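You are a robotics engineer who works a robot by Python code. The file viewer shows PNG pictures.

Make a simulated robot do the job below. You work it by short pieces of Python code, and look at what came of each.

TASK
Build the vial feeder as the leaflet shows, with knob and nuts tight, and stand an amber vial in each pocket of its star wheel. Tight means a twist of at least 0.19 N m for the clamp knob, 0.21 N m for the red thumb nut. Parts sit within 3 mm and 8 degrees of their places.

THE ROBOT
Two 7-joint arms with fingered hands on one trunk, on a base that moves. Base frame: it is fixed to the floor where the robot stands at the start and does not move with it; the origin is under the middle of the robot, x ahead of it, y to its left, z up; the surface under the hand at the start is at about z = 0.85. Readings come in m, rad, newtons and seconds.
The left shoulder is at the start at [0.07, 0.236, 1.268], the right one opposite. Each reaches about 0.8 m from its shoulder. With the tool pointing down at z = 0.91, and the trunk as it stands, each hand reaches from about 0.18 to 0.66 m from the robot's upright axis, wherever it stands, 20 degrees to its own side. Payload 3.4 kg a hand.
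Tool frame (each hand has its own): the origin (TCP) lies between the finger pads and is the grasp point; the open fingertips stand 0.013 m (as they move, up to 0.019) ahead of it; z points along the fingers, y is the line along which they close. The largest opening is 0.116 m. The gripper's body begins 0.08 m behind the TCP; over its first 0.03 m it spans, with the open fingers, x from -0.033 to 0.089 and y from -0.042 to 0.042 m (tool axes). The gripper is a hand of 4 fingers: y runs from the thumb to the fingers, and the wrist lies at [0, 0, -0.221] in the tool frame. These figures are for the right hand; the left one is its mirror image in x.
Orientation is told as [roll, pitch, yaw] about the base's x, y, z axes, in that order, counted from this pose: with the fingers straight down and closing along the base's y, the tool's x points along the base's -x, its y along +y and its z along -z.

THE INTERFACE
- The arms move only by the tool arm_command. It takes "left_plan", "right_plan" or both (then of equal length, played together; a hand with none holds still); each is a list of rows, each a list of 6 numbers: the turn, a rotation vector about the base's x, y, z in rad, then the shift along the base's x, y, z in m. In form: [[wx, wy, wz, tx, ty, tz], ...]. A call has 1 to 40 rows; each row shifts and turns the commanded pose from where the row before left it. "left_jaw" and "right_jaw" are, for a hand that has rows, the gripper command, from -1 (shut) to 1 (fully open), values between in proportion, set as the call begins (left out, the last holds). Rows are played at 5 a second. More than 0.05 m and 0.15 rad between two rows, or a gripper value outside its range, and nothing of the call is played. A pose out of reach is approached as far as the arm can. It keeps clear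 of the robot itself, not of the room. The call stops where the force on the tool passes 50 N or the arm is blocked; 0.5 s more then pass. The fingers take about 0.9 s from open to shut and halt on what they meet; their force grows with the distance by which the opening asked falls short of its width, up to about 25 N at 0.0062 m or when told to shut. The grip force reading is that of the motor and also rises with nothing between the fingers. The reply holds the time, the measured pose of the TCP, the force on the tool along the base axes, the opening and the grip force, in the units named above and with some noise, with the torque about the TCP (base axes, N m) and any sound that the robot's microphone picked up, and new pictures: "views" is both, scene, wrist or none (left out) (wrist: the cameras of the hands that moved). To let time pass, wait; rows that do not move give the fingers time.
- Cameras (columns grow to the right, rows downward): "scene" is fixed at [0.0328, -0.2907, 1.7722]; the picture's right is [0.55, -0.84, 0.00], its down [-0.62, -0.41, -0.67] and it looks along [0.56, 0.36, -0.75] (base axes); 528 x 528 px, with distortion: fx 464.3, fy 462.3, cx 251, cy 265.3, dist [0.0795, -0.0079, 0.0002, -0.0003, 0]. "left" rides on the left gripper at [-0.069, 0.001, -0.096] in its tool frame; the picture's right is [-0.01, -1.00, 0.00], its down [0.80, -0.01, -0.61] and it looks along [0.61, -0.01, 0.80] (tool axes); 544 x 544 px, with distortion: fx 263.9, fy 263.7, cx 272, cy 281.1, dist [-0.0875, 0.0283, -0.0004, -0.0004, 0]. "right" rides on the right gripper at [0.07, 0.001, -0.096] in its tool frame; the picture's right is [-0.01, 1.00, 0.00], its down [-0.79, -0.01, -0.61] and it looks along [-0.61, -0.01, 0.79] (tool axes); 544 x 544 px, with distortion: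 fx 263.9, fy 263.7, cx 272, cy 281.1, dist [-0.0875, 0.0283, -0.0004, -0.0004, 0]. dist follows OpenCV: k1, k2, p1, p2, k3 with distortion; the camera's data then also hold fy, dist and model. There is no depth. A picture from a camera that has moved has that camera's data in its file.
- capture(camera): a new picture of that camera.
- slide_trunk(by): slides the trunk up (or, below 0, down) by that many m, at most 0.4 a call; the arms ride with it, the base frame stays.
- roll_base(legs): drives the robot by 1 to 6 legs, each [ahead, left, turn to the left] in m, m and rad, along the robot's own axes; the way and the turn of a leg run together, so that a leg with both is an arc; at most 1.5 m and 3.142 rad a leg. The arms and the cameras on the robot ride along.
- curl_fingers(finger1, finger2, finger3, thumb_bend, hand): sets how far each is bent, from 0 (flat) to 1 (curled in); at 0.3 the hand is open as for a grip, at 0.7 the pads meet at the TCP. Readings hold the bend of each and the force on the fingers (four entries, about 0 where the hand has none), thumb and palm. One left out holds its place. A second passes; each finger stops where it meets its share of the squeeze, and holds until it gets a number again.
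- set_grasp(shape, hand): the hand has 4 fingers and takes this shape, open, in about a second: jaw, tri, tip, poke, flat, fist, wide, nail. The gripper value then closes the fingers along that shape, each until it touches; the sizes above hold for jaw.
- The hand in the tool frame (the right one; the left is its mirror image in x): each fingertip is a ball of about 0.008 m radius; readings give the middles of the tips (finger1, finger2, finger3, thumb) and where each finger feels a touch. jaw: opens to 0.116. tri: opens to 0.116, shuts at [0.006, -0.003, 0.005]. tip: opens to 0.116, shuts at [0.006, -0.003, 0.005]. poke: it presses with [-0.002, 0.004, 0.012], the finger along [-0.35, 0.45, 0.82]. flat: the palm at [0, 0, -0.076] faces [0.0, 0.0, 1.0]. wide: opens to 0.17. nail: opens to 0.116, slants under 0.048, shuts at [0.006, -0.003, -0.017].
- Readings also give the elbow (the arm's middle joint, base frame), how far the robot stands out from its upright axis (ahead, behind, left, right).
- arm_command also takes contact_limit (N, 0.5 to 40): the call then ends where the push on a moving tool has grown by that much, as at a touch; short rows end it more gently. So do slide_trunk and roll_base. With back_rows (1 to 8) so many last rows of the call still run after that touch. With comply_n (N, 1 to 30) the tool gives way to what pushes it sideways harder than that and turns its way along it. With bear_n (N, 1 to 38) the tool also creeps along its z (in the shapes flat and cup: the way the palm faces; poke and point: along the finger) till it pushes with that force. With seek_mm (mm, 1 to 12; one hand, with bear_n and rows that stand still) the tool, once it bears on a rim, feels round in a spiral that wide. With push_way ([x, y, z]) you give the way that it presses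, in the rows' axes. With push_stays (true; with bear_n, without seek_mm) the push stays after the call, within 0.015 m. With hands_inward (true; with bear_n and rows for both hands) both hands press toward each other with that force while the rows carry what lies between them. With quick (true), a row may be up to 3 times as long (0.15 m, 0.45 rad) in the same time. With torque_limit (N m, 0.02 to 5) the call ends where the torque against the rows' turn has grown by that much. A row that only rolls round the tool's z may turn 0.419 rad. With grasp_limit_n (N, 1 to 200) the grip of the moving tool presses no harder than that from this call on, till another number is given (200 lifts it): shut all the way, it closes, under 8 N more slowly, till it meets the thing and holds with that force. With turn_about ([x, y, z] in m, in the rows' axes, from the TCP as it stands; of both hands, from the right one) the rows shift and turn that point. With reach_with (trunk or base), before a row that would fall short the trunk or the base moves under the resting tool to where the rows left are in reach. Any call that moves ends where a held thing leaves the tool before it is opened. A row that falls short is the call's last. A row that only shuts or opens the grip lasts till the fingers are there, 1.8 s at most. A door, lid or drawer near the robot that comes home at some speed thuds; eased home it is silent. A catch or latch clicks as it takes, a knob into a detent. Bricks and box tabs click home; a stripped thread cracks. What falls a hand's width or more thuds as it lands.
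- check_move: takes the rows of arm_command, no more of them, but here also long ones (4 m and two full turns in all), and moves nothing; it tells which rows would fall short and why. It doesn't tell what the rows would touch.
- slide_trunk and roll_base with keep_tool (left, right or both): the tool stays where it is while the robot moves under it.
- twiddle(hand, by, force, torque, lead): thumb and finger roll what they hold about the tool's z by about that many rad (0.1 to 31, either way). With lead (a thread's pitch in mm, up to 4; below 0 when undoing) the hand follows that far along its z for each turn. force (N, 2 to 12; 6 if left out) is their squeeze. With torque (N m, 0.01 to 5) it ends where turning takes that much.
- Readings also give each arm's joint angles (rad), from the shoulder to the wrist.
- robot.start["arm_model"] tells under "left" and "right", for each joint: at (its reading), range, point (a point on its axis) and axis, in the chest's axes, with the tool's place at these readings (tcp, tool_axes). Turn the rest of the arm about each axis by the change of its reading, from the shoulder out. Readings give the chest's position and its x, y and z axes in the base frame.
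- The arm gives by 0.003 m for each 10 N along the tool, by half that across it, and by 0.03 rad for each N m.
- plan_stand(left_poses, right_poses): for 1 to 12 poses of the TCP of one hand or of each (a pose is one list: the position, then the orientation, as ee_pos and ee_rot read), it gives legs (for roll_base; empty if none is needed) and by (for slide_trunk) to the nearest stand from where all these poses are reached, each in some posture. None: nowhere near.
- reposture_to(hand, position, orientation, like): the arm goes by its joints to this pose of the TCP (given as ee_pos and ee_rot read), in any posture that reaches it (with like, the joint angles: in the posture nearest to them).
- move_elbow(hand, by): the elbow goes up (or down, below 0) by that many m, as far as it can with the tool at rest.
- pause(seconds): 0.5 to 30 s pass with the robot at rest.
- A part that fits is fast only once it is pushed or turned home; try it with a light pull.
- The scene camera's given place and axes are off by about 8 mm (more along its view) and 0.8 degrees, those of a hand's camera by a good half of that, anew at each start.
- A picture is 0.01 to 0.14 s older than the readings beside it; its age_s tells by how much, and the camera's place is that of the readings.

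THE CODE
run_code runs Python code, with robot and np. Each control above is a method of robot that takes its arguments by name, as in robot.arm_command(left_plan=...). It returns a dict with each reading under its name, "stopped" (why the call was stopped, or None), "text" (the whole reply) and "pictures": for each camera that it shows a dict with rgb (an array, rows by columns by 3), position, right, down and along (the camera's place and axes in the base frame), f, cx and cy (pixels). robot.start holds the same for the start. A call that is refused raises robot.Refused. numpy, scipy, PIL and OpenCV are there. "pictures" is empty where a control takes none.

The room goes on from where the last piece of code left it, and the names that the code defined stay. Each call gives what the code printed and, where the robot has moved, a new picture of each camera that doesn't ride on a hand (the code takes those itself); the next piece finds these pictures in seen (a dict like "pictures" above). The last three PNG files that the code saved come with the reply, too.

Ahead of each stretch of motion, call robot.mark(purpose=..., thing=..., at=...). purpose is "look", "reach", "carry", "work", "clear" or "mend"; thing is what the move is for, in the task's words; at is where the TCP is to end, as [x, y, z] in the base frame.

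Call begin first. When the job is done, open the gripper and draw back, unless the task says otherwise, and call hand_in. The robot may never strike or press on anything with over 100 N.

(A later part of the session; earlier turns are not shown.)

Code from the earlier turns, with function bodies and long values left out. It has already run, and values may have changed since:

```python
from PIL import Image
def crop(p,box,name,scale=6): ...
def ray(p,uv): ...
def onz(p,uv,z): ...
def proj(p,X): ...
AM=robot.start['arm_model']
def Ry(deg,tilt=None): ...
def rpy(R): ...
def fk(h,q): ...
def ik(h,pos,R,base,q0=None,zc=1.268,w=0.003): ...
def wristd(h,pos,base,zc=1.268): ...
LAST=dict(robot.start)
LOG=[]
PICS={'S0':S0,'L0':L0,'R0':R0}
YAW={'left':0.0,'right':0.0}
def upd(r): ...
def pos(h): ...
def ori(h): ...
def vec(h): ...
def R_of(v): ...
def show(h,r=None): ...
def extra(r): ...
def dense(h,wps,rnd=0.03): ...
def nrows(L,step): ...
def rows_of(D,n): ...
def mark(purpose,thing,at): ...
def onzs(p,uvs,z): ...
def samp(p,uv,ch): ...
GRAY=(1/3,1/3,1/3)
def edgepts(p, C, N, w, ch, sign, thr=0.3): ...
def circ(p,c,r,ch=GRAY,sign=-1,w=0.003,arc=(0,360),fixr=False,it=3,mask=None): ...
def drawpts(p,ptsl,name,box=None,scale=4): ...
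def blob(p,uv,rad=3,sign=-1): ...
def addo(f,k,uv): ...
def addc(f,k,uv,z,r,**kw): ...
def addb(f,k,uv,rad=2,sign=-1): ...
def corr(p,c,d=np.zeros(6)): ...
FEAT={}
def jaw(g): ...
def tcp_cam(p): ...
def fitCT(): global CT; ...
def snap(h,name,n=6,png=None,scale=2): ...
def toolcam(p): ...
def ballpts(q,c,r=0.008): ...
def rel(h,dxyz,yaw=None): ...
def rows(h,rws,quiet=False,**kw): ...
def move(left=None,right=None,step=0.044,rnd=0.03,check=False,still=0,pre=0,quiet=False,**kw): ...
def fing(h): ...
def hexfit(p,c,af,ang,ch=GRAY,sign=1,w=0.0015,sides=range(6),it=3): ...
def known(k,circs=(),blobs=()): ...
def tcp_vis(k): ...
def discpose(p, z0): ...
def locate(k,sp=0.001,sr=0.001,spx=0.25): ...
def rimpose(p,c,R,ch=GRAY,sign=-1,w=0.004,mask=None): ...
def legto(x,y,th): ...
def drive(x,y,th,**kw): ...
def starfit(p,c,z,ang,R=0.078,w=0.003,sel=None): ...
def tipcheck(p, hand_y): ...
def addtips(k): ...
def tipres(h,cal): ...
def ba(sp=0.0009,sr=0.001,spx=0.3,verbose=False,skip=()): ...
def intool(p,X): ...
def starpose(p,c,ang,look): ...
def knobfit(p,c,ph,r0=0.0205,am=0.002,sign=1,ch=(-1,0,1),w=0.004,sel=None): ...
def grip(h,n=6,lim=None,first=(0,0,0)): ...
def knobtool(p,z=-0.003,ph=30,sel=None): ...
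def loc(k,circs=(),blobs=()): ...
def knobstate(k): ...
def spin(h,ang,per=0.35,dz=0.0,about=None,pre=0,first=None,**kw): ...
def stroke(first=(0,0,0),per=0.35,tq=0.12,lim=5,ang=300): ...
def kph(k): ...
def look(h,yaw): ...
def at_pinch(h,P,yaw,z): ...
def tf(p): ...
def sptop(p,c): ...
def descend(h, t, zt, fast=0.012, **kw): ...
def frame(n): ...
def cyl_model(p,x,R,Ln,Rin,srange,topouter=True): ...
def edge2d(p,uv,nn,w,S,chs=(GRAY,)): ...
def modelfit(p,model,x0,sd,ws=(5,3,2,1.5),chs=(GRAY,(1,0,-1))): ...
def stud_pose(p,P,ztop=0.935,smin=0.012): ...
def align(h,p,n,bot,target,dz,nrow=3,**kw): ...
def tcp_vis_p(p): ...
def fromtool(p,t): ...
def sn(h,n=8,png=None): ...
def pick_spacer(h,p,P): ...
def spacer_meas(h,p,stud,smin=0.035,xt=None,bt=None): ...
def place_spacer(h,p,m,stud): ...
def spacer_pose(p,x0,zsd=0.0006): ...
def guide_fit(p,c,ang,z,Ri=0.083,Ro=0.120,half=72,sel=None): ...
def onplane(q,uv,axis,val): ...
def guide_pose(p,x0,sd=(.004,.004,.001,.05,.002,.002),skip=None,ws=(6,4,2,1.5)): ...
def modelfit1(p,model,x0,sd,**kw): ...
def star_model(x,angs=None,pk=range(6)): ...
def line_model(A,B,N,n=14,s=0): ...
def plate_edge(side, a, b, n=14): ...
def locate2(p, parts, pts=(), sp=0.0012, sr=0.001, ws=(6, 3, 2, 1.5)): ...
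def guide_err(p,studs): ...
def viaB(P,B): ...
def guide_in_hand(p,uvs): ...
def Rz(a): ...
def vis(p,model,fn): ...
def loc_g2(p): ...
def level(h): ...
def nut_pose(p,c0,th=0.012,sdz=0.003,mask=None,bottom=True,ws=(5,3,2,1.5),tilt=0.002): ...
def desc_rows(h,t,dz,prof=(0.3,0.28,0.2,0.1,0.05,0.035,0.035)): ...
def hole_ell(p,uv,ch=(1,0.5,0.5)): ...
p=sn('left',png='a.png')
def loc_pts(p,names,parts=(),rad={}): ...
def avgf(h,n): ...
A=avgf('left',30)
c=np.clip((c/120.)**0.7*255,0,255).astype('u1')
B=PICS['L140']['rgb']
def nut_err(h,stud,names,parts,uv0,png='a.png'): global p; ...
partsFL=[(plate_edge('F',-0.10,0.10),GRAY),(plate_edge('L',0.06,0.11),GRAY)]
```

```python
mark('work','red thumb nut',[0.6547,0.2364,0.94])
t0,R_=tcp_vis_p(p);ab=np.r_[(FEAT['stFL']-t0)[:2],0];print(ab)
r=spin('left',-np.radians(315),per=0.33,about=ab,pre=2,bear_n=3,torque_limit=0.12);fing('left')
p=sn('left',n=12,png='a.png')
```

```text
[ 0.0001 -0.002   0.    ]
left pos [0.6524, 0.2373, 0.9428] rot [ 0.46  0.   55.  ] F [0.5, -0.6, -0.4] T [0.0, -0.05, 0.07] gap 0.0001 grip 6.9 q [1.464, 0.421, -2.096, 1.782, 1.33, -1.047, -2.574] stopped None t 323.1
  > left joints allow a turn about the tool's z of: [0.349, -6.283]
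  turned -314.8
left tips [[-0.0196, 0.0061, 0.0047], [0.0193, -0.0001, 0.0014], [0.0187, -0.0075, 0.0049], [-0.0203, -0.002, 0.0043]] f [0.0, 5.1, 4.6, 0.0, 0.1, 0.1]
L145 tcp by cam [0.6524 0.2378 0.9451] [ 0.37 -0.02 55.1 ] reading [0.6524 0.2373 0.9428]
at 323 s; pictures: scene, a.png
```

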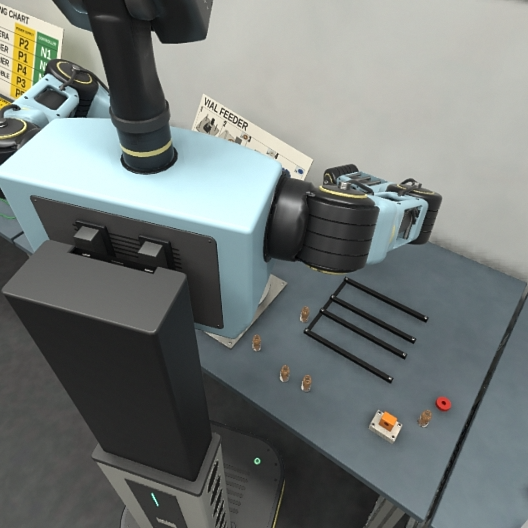

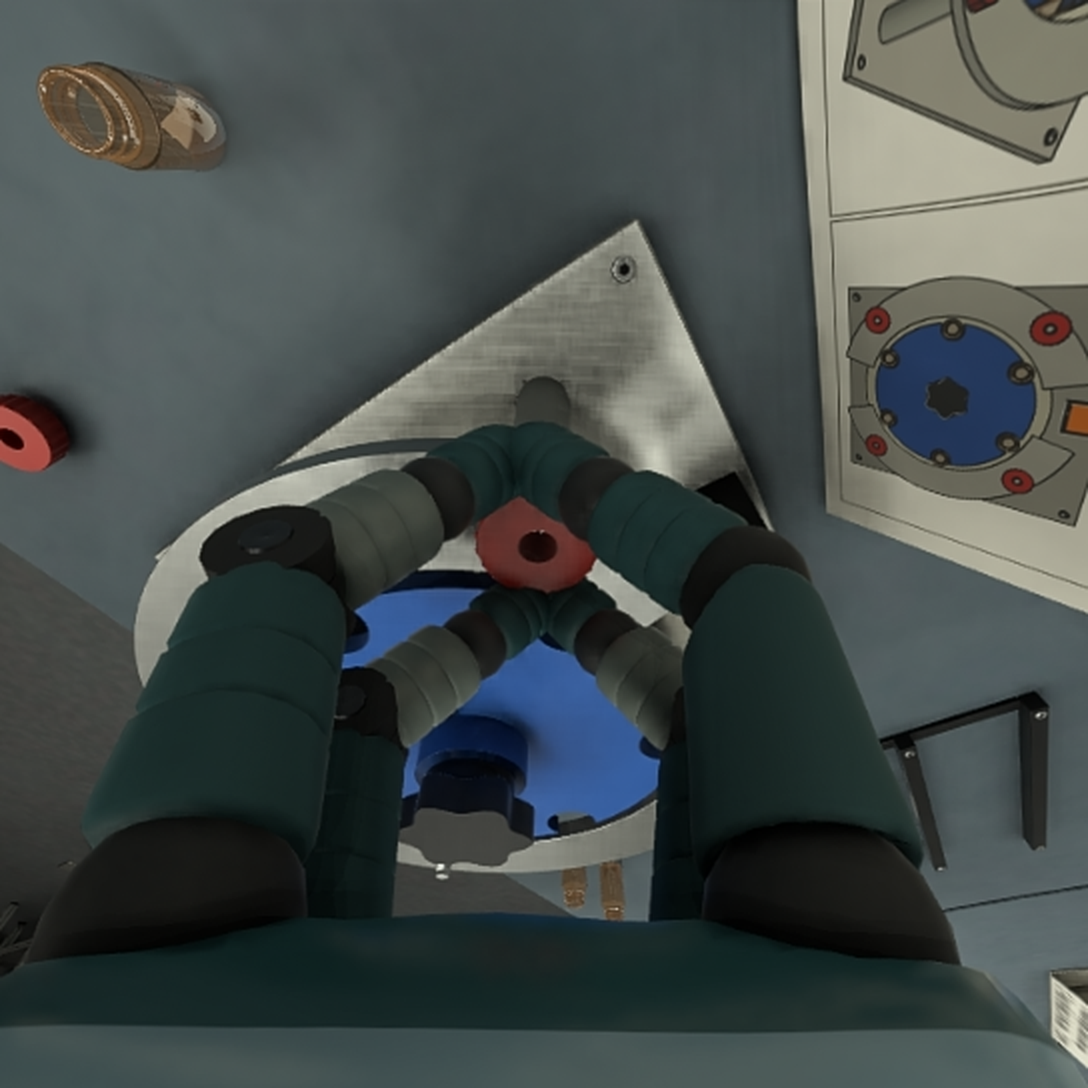

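```python
E,U=loc_pts(p,['scFL','nut2'],[(plate_edge('F',0.03,0.10),GRAY),(plate_edge('L',0.0,0.11),GRAY)])
u,ax,an=hole_ell(p,(268.5,272.5),(1,0,0));t0,R_=tcp_vis_p(p)
def on_axis(p,uv,S):
    d=ray(p,uv);o=p['position'];t=((S[:2]-o[:2])@d[:2])/(d[:2]@d[:2]);return o+t*d
print(u,ax,on_axis(p,u,FEAT['stFL']),t0)
q=PICS['L144'];print(on_axis(q,(268.3,272.2),FEAT['stFL']))
crop(p,(228,232,308,312),'b.png',10)
```

```text
locate2 [ 1.07 -0.54 -0.79 -0.08 -0.33  1.17] n 28 res 0.09 [-1.6  0.9  0.2  0.5] tcp [0.6535 0.2372 0.9443]
[268.4516 273.0928] [9.7374 7.8326] [0.6551 0.2361 0.9454] [0.6535 0.2372 0.9443]
[0.6546 0.2365 0.9457]
at 323 s; pictures: b.png
```

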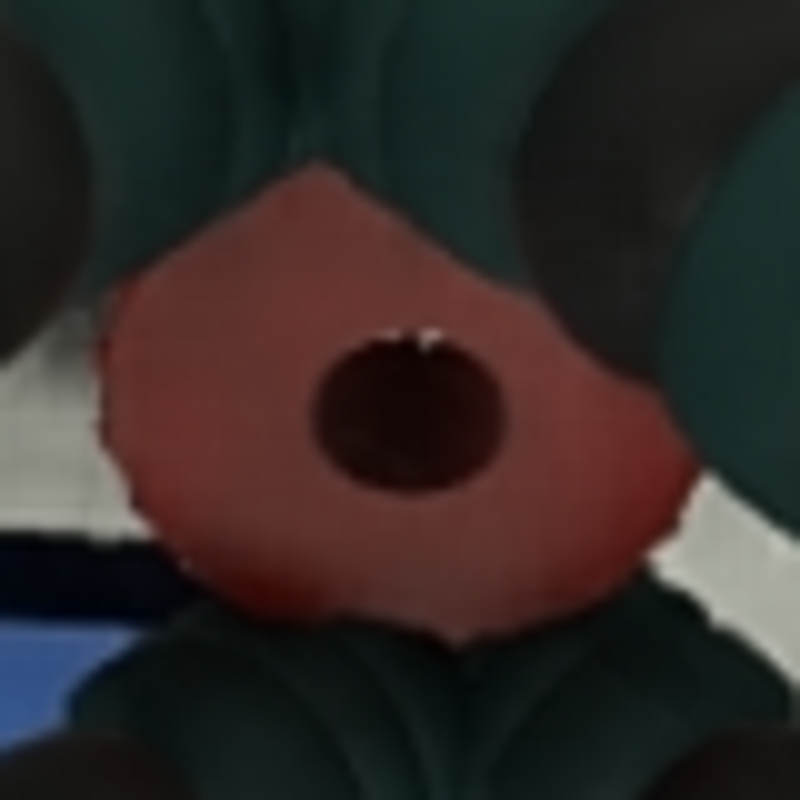

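```python
r=rows('left',[[0,0,0.0012],[0,0,0.0006],[0,0,0],[0,0,0],[0,0,0]]);print(r.get('left_mean force'));fing('left')
p=sn('left',n=12);E,U=loc_pts(p,['scFL','nut2'],[(plate_edge('F',0.03,0.10),GRAY),(plate_edge('L',0.0,0.11),GRAY)])
u,ax,an=hole_ell(p,(268.5,272.5),(1,0,0));print(u,ax,on_axis(p,u,FEAT['stFL']));crop(p,(228,232,308,312),'b.png',10)
```

```text
left pos [0.652, 0.2378, 0.9436] rot [ 0.4   0.   55.23] F [-0.2, 0.3, -0.8] T [0.01, 0.03, 0.05] gap 0.0001 grip 5.8 q [1.466, 0.424, -2.096, 1.785, 1.33, -1.047, -2.571] stopped None t 324.8
  > left joints allow a turn about the tool's z of: [0.349, -6.283]
[0.81, -0.78, -0.89]
left tips [[-0.0196, 0.0061, 0.0047], [0.0186, 0.0001, 0.0031], [0.0187, -0.0075, 0.0049], [-0.0203, -0.002, 0.0043]] f [0.0, 0.0, 0.1, 0.0, 0.1, 0.0]
L146 tcp by cam [0.6522 0.2379 0.9456] [ 0.37  0.03 55.23] reading [0.652  0.2378 0.9436]
locate2 [ 1.17 -0.52 -0.78 -0.11 -0.43 -0.06] n 28 res 0.15 [-1.4  0.9  0.1  0.1] tcp [0.6534 0.2374 0.9448]
[269.0176 272.2642] [9.6867 7.9269] [0.6552 0.2361 0.9453]
at 325 s; pictures: scene, b.png
```

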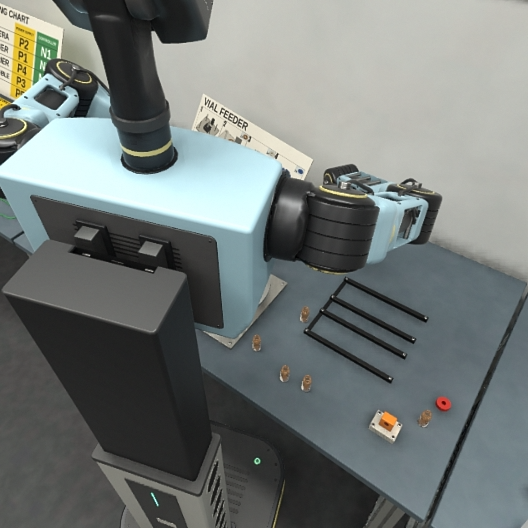

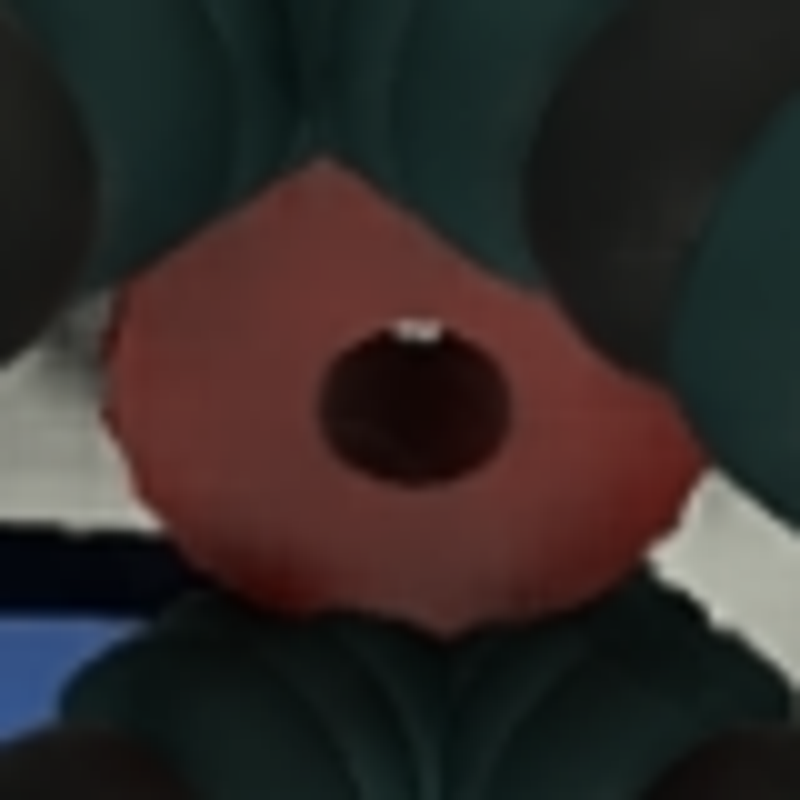

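```python
def back(h,first=None,gap=0.024,to=2.8,per=0.41):
    q=LAST[h+'_joint angles'][6];ang=(to-q) if h=='left' else (q+to)
    f=[0,0,0]+list(first) if first is not None else None
    if f is None: return spin(h,ang,per=per,pre=2,jaw=jaw(gap))
    n=int(np.ceil(ang/per));y0=YAW[h]
    r=rows(h,[[0]*6,f]+[[0,0,ang/n,0,0,0]]*n,quiet=True,jaw=jaw(gap))
    dq=np.degrees(LAST[h+'_joint angles'][6]-q)*(1 if h=='left' else -1);y=np.degrees(LAST[h+'_ee_rot'][2]);YAW[h]=y+360*round((y0+dq-y)/360)
    show(h);extra(r);return r
r=back('left',first=[0.0013,-0.001,0])
p=sn('left',n=12,png='a.png');E,U=loc_pts(p,['scFL','scFR','phB','phS'],partsFL)
a=nut_pose(p,np.r_[FEAT['stFL'][:2],0.9453],th=0.0094,sdz=0.001,tilt=0.05);print(a['x'],a['e'],intool(p,a['x'][:3]));drawpts(p,[a['M']],'b.png',box=(215,215,315,315),scale=9)
```

```text
left pos [0.6523, 0.2364, 0.9435] rot [0.11 0.17 2.86] F [0.2, 0.3, -0.3] T [-0.02, -0.01, 0.01] gap 0.024 grip 0.1 q [0.953, 0.531, -1.51, 1.782, 0.995, -1.44, 2.621] stopped None t 329.3
  > left joints allow a turn about the tool's z of: [5.76, -1.222]
L147 tcp by cam [0.6542 0.2369 0.945 ] [0.11 0.25 2.92] reading [0.6523 0.2364 0.9435]
locate2 [ 0.32 -0.97  0.62  0.09 -0.86 -3.07] n 27 res 0.16 [ 1.5  0.3 -0.4  0.2 -0.   0.3 -0.   0.3] tcp [0.6546 0.2361 0.9456]
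[ 0.6547  0.2366  0.9456  0.0091 -0.0059 -0.0196] 0.15435542235256094 [-0.0001  0.0005 -0.    ]
at 329 s; pictures: scene, a.png, b.png
```

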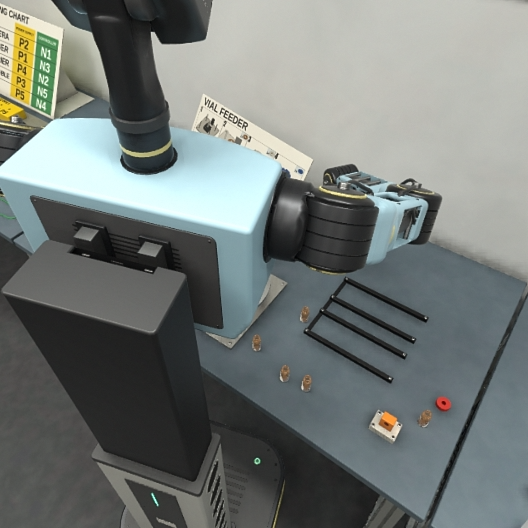

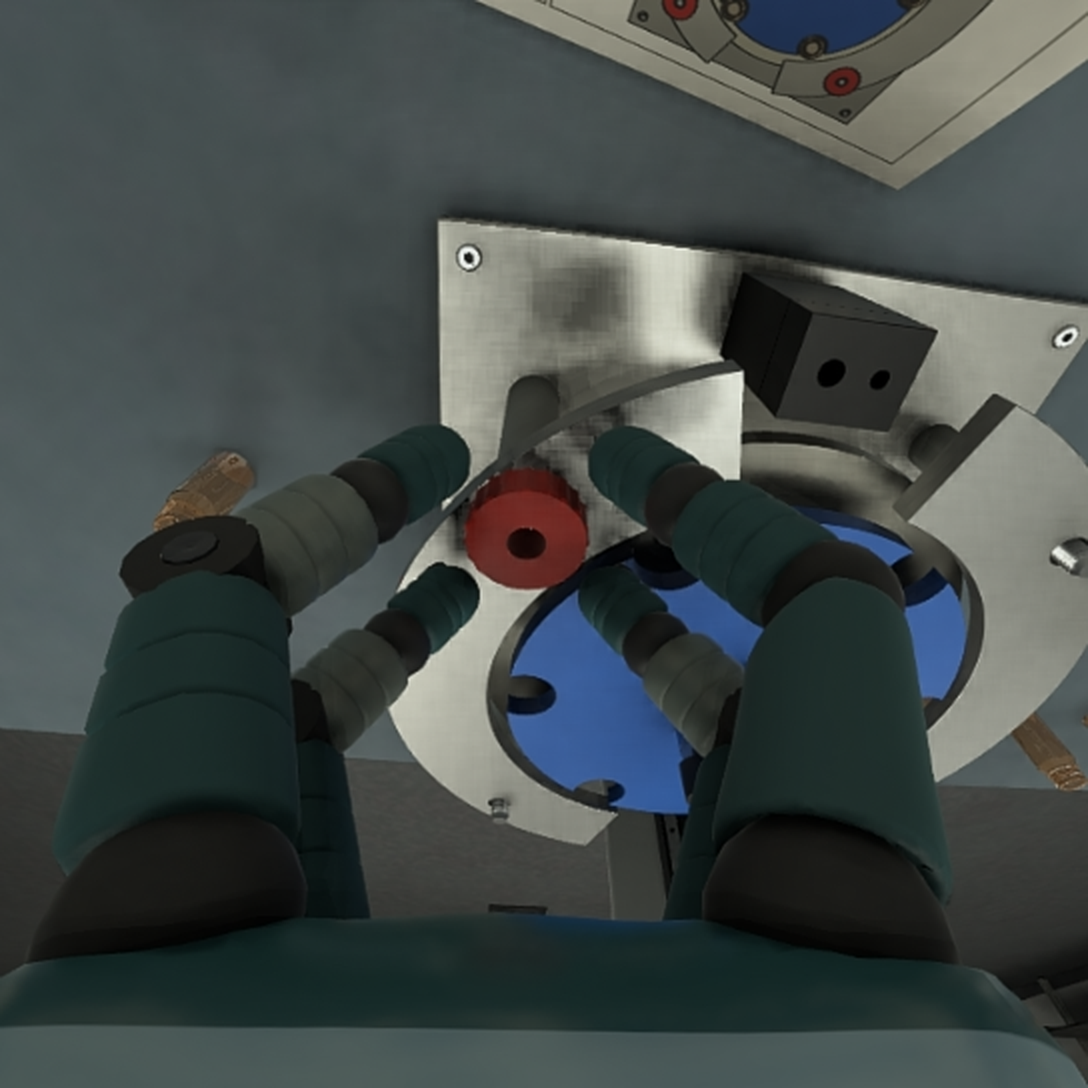

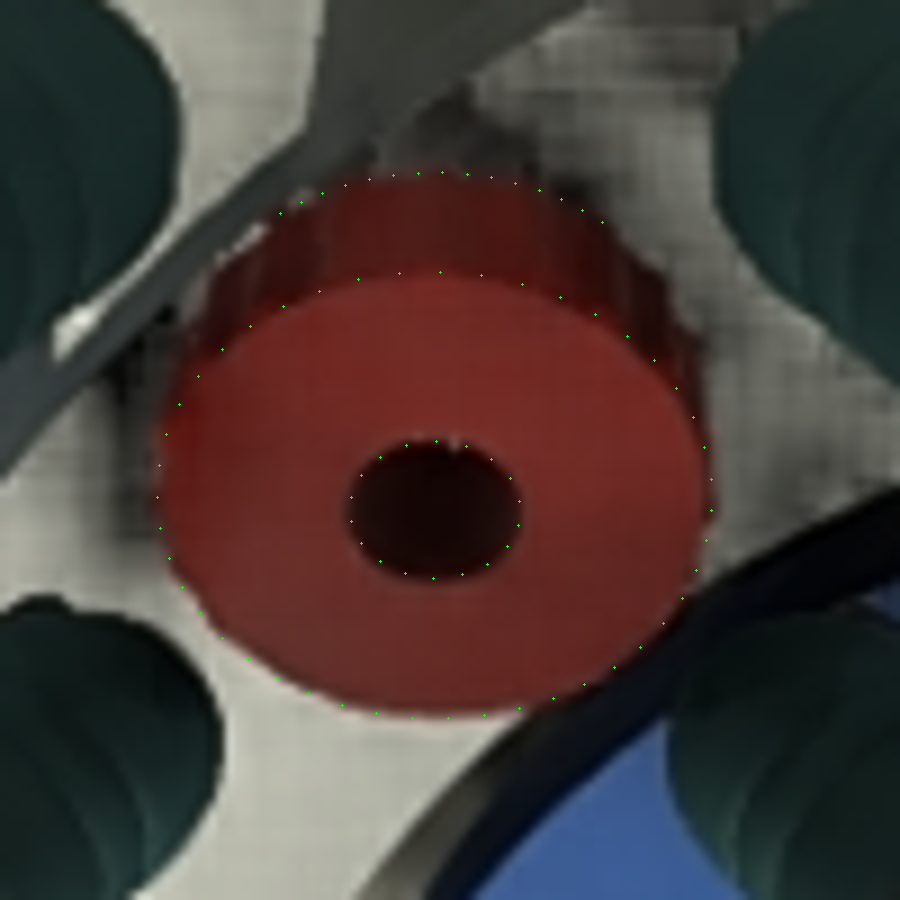

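```python
r=spin('left',-np.radians(325),per=0.38,pre=3,jaw=-1,grasp_limit_n=8,bear_n=2,torque_limit=0.12);fing('left')
if not r['stopped']:
    r=back('left',to=2.95)
def nut_look(h,stud,names,parts,z0):
    global p
    p=sn(h,n=12,png='a.png');E,U=loc_pts(p,names,parts)
    a=nut_pose(p,np.r_[FEAT[stud][:2],z0],th=0.0094,sdz=0.002,tilt=0.05);t=intool(p,a['x'][:3])
    print(a['x'],a['e'],'tool',t,'on axis',on_axis(p,proj(p,a['x'][:3])[0],FEAT[stud]));drawpts(p,[a['M']],'b.png',box=(215,215,325,325),scale=8);return t
t=nut_look('left','stFL',['scFL','scFR','phB','phS'],partsFL,0.9445)
```

```text
left pos [0.6531, 0.2368, 0.9408] rot [ 0.23 -0.17 37.53] F [1.2, 2.5, 1.2] T [-0.01, 0.01, 0.06] gap 0.0 grip 7.7 q [1.391, 0.447, -2.018, 1.778, 1.269, -1.105, -2.89] stopped None t 335.8
  > left joints allow a turn about the tool's z of: [0.175, -6.283]
  turned -325.3
left tips [[-0.0191, 0.0062, 0.0041], [0.0188, 0.0031, 0.0037], [0.019, -0.004, 0.0032], [-0.0193, -0.0034, 0.0031]] f [7.3, 0.1, 0.0, 0.0, 7.3, 0.0]
left pos [0.6525, 0.2361, 0.9404] rot [ 0.06  0.34 12.32] F [0.5, -0.1, -0.2] T [-0.03, 0.02, 0.02] gap 0.0243 grip 0.1 q [0.75, 0.499, -1.293, 1.773, 0.853, -1.553, 2.69] stopped None t 340.5
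  > left joints allow a turn about the tool's z of: [5.934, -1.047]
  turned 334.8
L148 tcp by cam [0.6533 0.2352 0.9406] [-0.06  0.27 12.5 ] reading [0.6525 0.2361 0.9404]
locate2 [ 0.71  0.44  0.76  0.5  -1.03 -5.72] n 27 res 0.12 [ 0.8  1.6 -0.2 -0.2 -0.1  0.7 -0.   0.6] tcp [0.654  0.2361 0.9413]
[ 0.655   0.2367  0.944   0.0092  0.0008 -0.0123] 0.1730178824226563 tool [-0.0011  0.0004 -0.0027] on axis [0.6546 0.2367 0.9434]
at 341 s; pictures: scene, a.png, b.png
```

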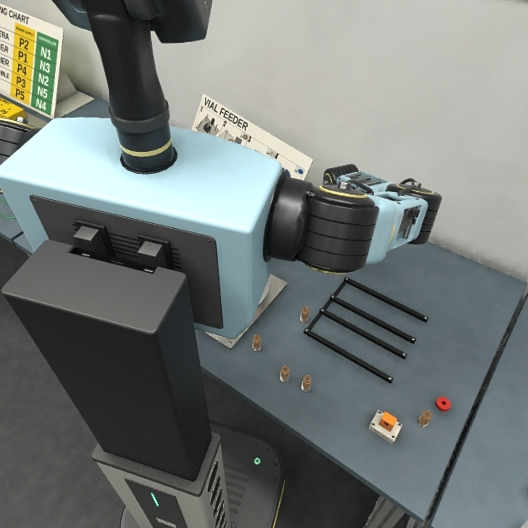

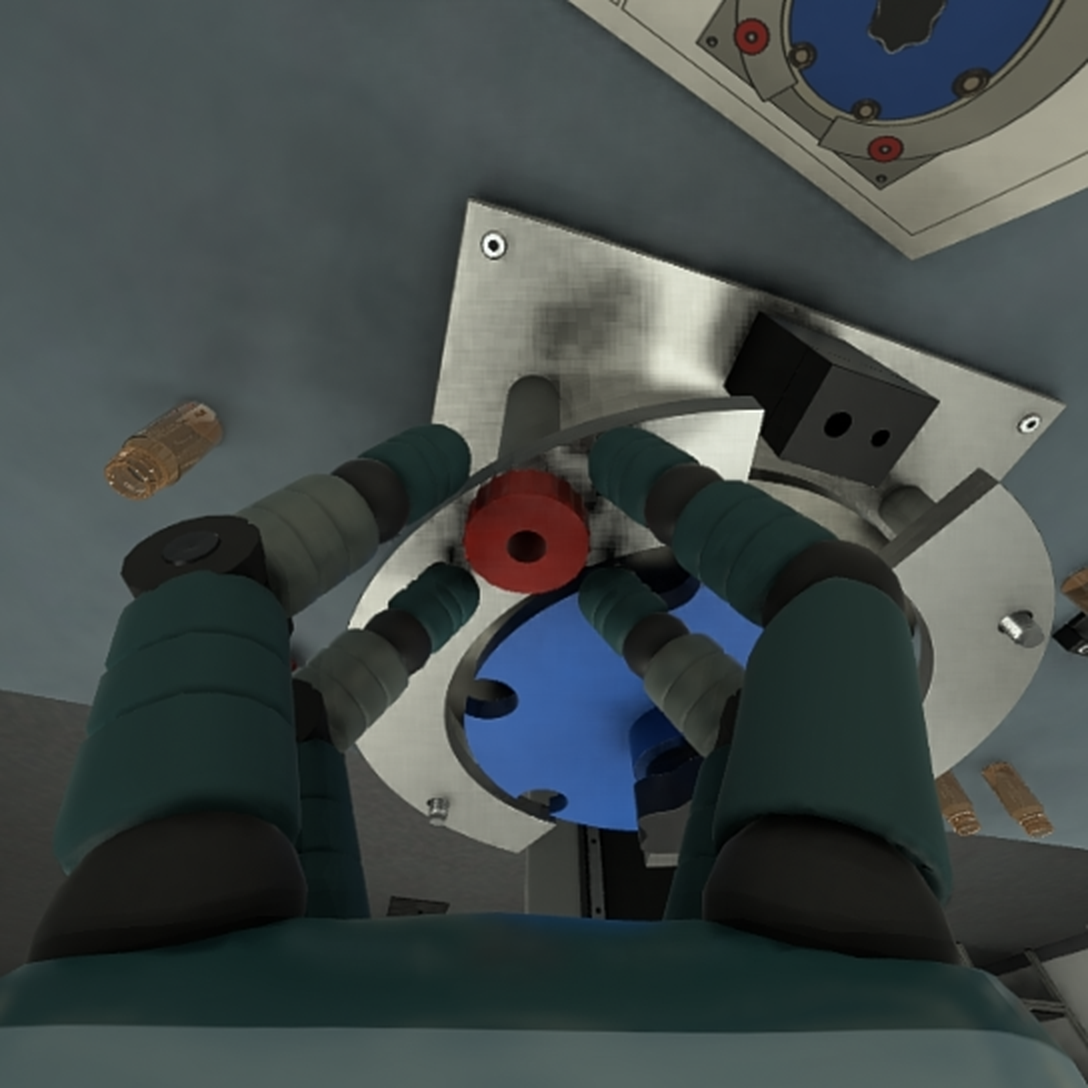

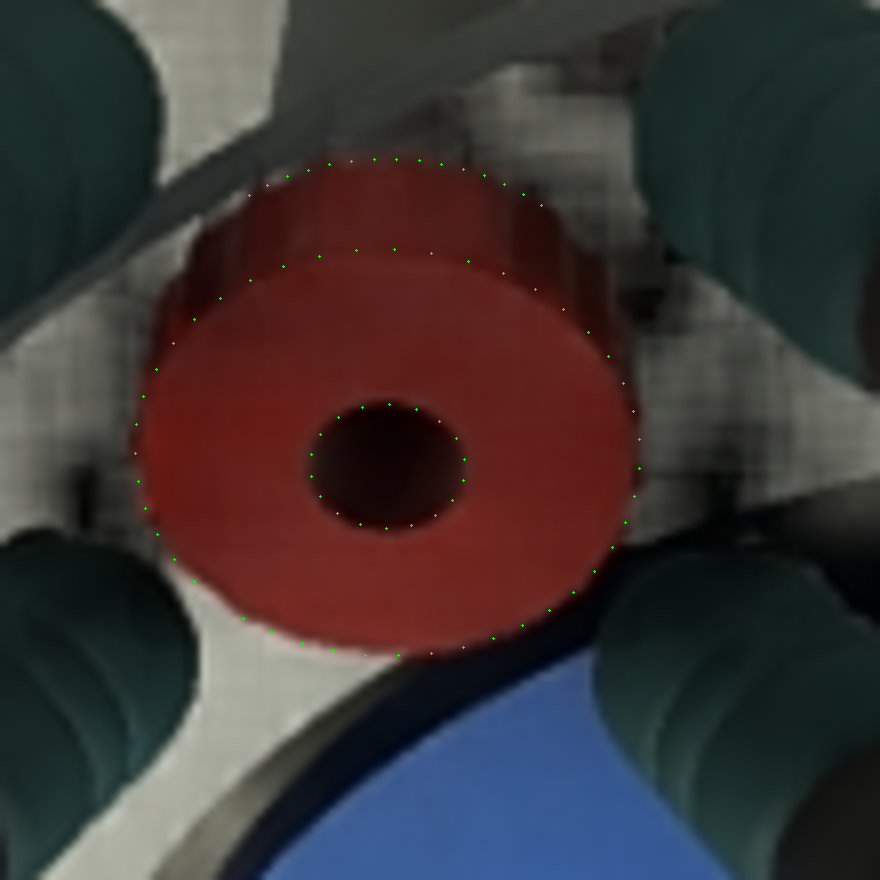

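```python
print(LAST['left_elbow'],AM['left']['range'])
def backto(h,yaw,first=None,gap=0.024,dz=0.0,per=0.41):
    ang=np.radians(yaw-YAW[h]);n=int(np.ceil(abs(ang)/per));y0=YAW[h]
    f=[0,0,0]+list(first) if first is not None else [0]*6
    r=rows(h,[[0]*6,f]+[[0,0,ang/n,0,0,dz/n]]*n,quiet=True,jaw=jaw(gap))
    y=np.degrees(LAST[h+'_ee_rot'][2]);YAW[h]=y+360*round((yaw-y)/360);show(h);extra(r);return r
def stroke(h,deg,lim=0.1,g=8,per=0.38):
    r=spin(h,-np.radians(deg),per=per,pre=2,dz=-0.00125*deg/360,jaw=-1,grasp_limit_n=g,torque_limit=lim);fing(h);return r
Y0=YAW['left']
for k in range(2):
    r=stroke('left',320)
    if r['stopped']: break
    backto('left',Y0,dz=0.001)
if not r['stopped']: t=nut_look('left','stFL',['scFL','scFR','phB','phS'],partsFL,0.9418)
print(LAST['left_elbow'])
```

```text
[0.446, 0.4623, 1.1851] [[-1.15192, 2.96706], [-0.40143, 2.56563], [-2.56563, 2.56563], [0.03491, 2.51327], [-2.86234, 2.86234], [-2.00713, 2.00713], [-3.00197, 3.00197]]
left pos [0.6539, 0.2367, 0.9396] rot [-0.06 -0.11 52.31] F [2.5, 3.6, 2.5] T [-0.07, -0.01, 0.04] gap 0.0012 grip 8.2 q [1.37, 0.457, -2.0, 1.777, 1.255, -1.114, -2.641] stopped None t 345.2
  > left joints allow a turn about the tool's z of: [0.349, -6.283]
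  turned -320.0
left tips [[-0.0188, 0.0054, 0.0045], [0.0193, 0.0053, 0.0043], [0.0189, -0.0059, 0.0043], [-0.0195, -0.0059, 0.0026]] f [8.9, 0.1, 0.1, 0.0, 8.7, 0.0]
left pos [0.6598, 0.2421, 0.9454] rot [  -0.17    2.35 -119.46] F [-3.9, -6.0, 0.6] T [-0.07, 0.05, -0.02] gap 0.0209 grip 8.3 q [1.054, 0.543, -1.62, 1.772, 1.033, -1.379, 0.511] stopped stopped in row 12 (left hand): the force on the tool passed its limit at 54 N (the readings are from after the stop); the commanded pose is now the measured one t 349.5
  > left joints allow a turn about the tool's z of: [3.665, -3.316]
  > stops so far: 1, the hardest at 54 N
  > stopped in row 12 (left hand): the force on the tool passed its limit at 54 N (the readings are from after the stop); the commanded pose is now the measured one
left pos [0.6561, 0.2516, 0.9424] rot [  0.34   1.66 171.43] F [-8.1, -0.2, -1.6] T [0.01, 0.04, -0.08] gap 0.0153 grip 8.0 q [1.183, 0.564, -1.768, 1.799, 1.121, -1.246, -0.656] stopped stopped in row 7 (left hand): the held thing left the tool; the commanded pose is now the measured one t 351.8
  > left joints allow a turn about the tool's z of: [2.443, -4.538]
  > stops so far: 1, the hardest at 54 N
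  > stopped in row 7 (left hand): the held thing left the tool; the commanded pose is now the measured one
  turned -69.1
left tips [[-0.0181, 0.0091, 0.0018], [0.0184, 0.0061, 0.0007], [0.0189, -0.0065, 0.0025], [-0.0186, -0.0105, 0.0019]] f [22.2, 17.9, 0.1, 0.0, 0.0, 0.0]
[0.4881, 0.486, 1.2669]
at 352 s; hardest force stop 54 N; pictures: scene
```

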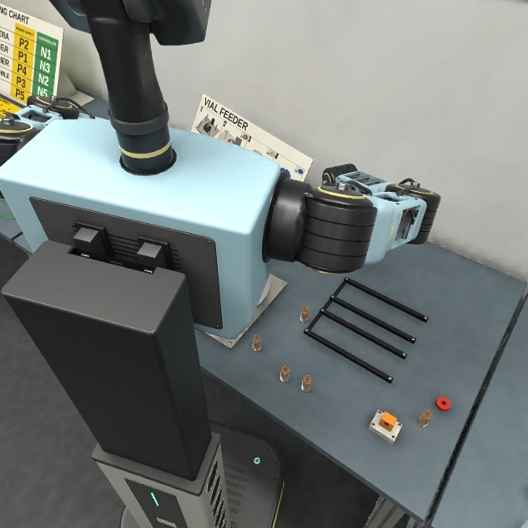

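```python
p=sn('left',n=12,png='a.png');print(LAST['left_touch']);print(LOG[-2]['left_fingertips'],LOG[-2]['left_finger forces'],LOG[-2]['left_touch'],LOG[-2]['left_elbow'])
print(LOG[-2]['text'])
print(intool(p,np.r_[FEAT['stFL'][:2],0.943]))
```

```text
L149 tcp by cam [0.6553 0.2501 0.9449] [  0.31   1.3  174.19] reading [0.6561 0.2516 0.9424]
[[-0.0137, 0.0155, 0.0064], [0.0146, 0.0062, 0.0015], None, None]
[[-0.0185, 0.0155, 0.0027], [0.0192, 0.0071, 0.001], [0.0192, -0.0072, 0.0011], [-0.0185, -0.0166, 0.0032]] [5.8, 0.1, 0.1, 0.1, 7.1, 0.0] [[-0.0163, 0.0095, 0.0038], None, None, [-0.0148, -0.0124, 0.0028]] [0.4785, 0.4773, 1.2429]
clock: 349.5
left_ee_pos: [0.6598, 0.2421, 0.9454]
left_ee_rot: [-0.003, 0.041, -2.085]
left_ft_force: [-3.9, -6.0, 0.6]
left_ft_torque: [-0.07, 0.05, -0.02]
left_finger_gap: 0.0209
left_grip_force: 8.3
left_shape: tip
left_bend: [0.65, 0.71, 0.71, 0.62]
left_finger forces: [5.8, 0.1, 0.1, 0.1, 7.1, 0.0]
left_fingertips: [[-0.0185, 0.0155, 0.0027], [0.0192, 0.0071, 0.001], [0.0192, -0.0072, 0.0011], [-0.0185, -0.0166, 0.0032]]
left_touch: [[-0.0163, 0.0095, 0.0038], -, -, [-0.0148, -0.0124, 0.0028]]
left_joint angles: [1.054, 0.543, -1.62, 1.772, 1.033, -1.379, 0.511]
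left_elbow: [0.4785, 0.4773, 1.2429]
right_ee_pos: [0.8583, 0.0089, 0.8758]
right_ee_rot: [-0.014, -0.01, 2.446]
right_ft_force: [0.1, -0.7, -0.8]
right_ft_torque: [0.01, 0.09, -0.02]
right_finger_gap: 0.0
right_grip_force: 8.2
right_shape: jaw
right_bend: [0.71, 0.73, 0.72, 0.71]
right_finger forces: [0.0, 0.1, 0.1, 0.0, 0.0, 0.1]
right_fingertips: [[0.0189, 0.0057, 0.0042], [-0.0188, 0.0031, 0.0033], [-0.0197, -0.0046, 0.0047], [0.0185, -0.0018, 0.0028]]
right_joint angles: [1.023, 0.487, -1.538, 1.058, -1.895, 1.134, 0.031]
right_elbow: [0.6662, -0.1876, 1.2331]
left joints allow a turn about the tool's z of: [3.665, -3.316]
trunk travel left (down, up): [-0.873, 0.067]
robot x, y, heading: [0.2979, 0.0636, 0.273]
stands out: [0.586, 0.263, 0.406, 0.411]
chest position: [0.3006, 0.0536, 1.3653]
chest axes: [[0.9626, 0.2709, 0.0005], [-0.2709, 0.9626, 0.0066], [0.0013, -0.0065, 1.0]]
stops so far: 1, the hardest at 54 N
stopped in row 12 (left hand): the force on the tool passed its limit at 54 N (the readings are from after the stop); the commanded pose is now the measured one
[0.0007 0.0137 0.002 ]
at 353 s; pictures: a.png
```

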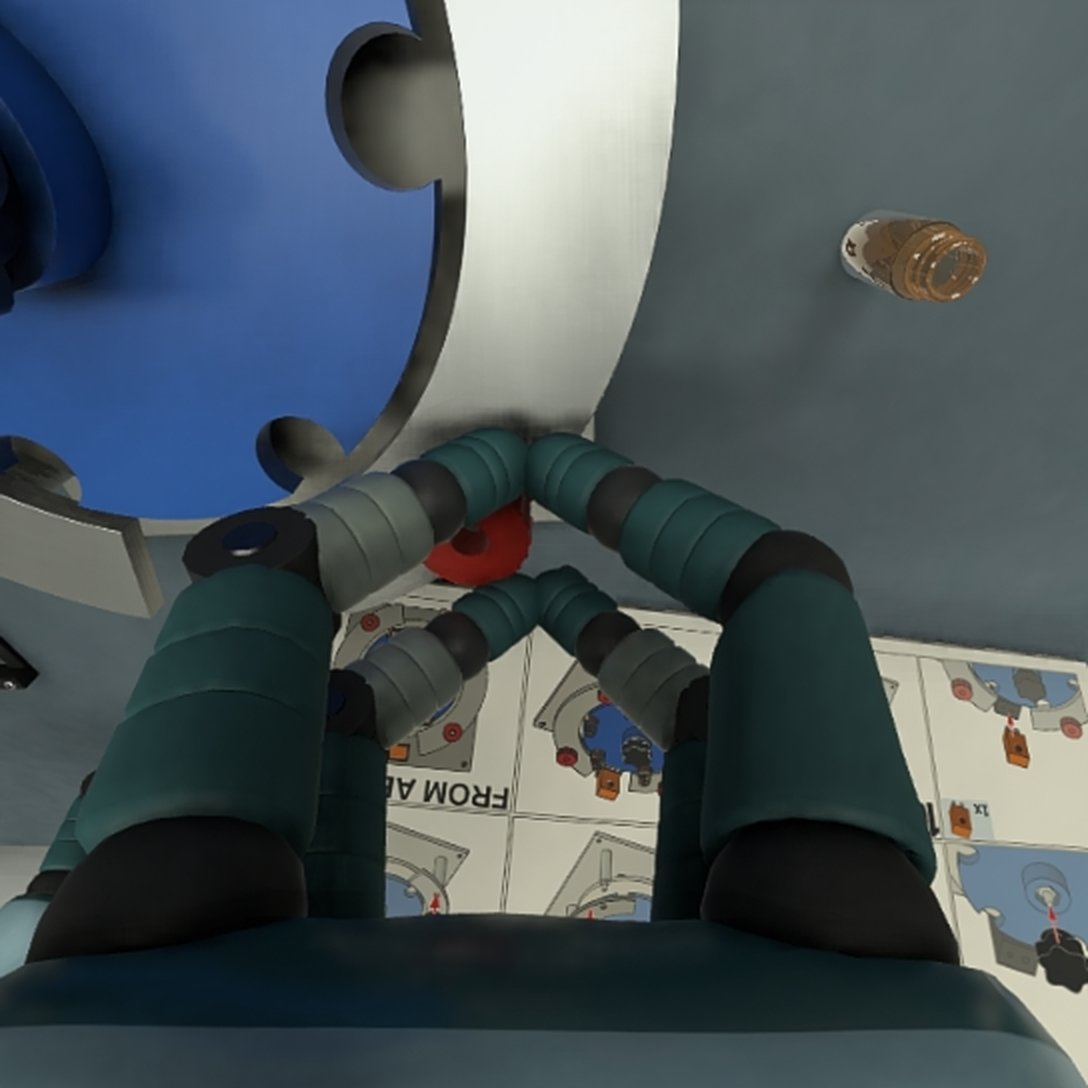

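```python
YAW['left']=np.degrees(LAST['left_ee_rot'][2])-360
mark('mend','red thumb nut',[0.6547,0.2364,0.965])
r=rows('left',[[0,0,0.003],[0,0,0.005],[0,0,0.007],[0,0,0.005]],jaw=jaw(0.036));fing('left');show('right')
print(LAST['chest position'],LAST['robot x, y, heading'],YAW)
p=sn('left',n=12,png='a.png');pr=sn('right',png='b.png')
```

```text
left pos [0.6626, 0.2498, 0.9645] rot [  0.23   1.78 174.47] F [0.5, 1.1, 0.0] T [0.02, 0.01, -0.02] gap 0.0374 grip 0.1 q [1.211, 0.574, -1.735, 1.841, 1.145, -1.295, -0.592] stopped None t 354.8
  > left joints allow a turn about the tool's z of: [2.443, -4.538]
  > stops so far: 1, the hardest at 54 N
left tips [[-0.0183, 0.0269, 0.0037], [0.0194, 0.0271, 0.0048], [0.019, -0.0252, 0.0053], [-0.0182, -0.0264, 0.0042]] f [0.1, 0.0, 0.1, 0.0, 0.0, 0.0]
right pos [0.8601, 0.0197, 0.8756] rot [ -0.34  -0.34 140.26] F [0.1, 0.5, -0.1] T [0.0, -0.05, -0.04] gap 0.0 grip 8.0 q [1.025, 0.487, -1.538, 1.061, -1.897, 1.136, 0.033] stopped None t 354.8
[0.3029, 0.0642, 1.3654] [0.2985, 0.0618, 0.276] {'left': np.float64(-185.53435138266434), 'right': np.float64(140.26006824802553)}
L150 tcp by cam [0.6611 0.2487 0.9654] [  0.32   1.85 174.58] reading [0.6626 0.2498 0.9645]
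R151 tcp by cam [0.8611 0.018  0.8762] [ -0.33  -0.33 140.33] reading [0.8601 0.0197 0.8756]
at 355 s; pictures: scene, a.png, b.png
```

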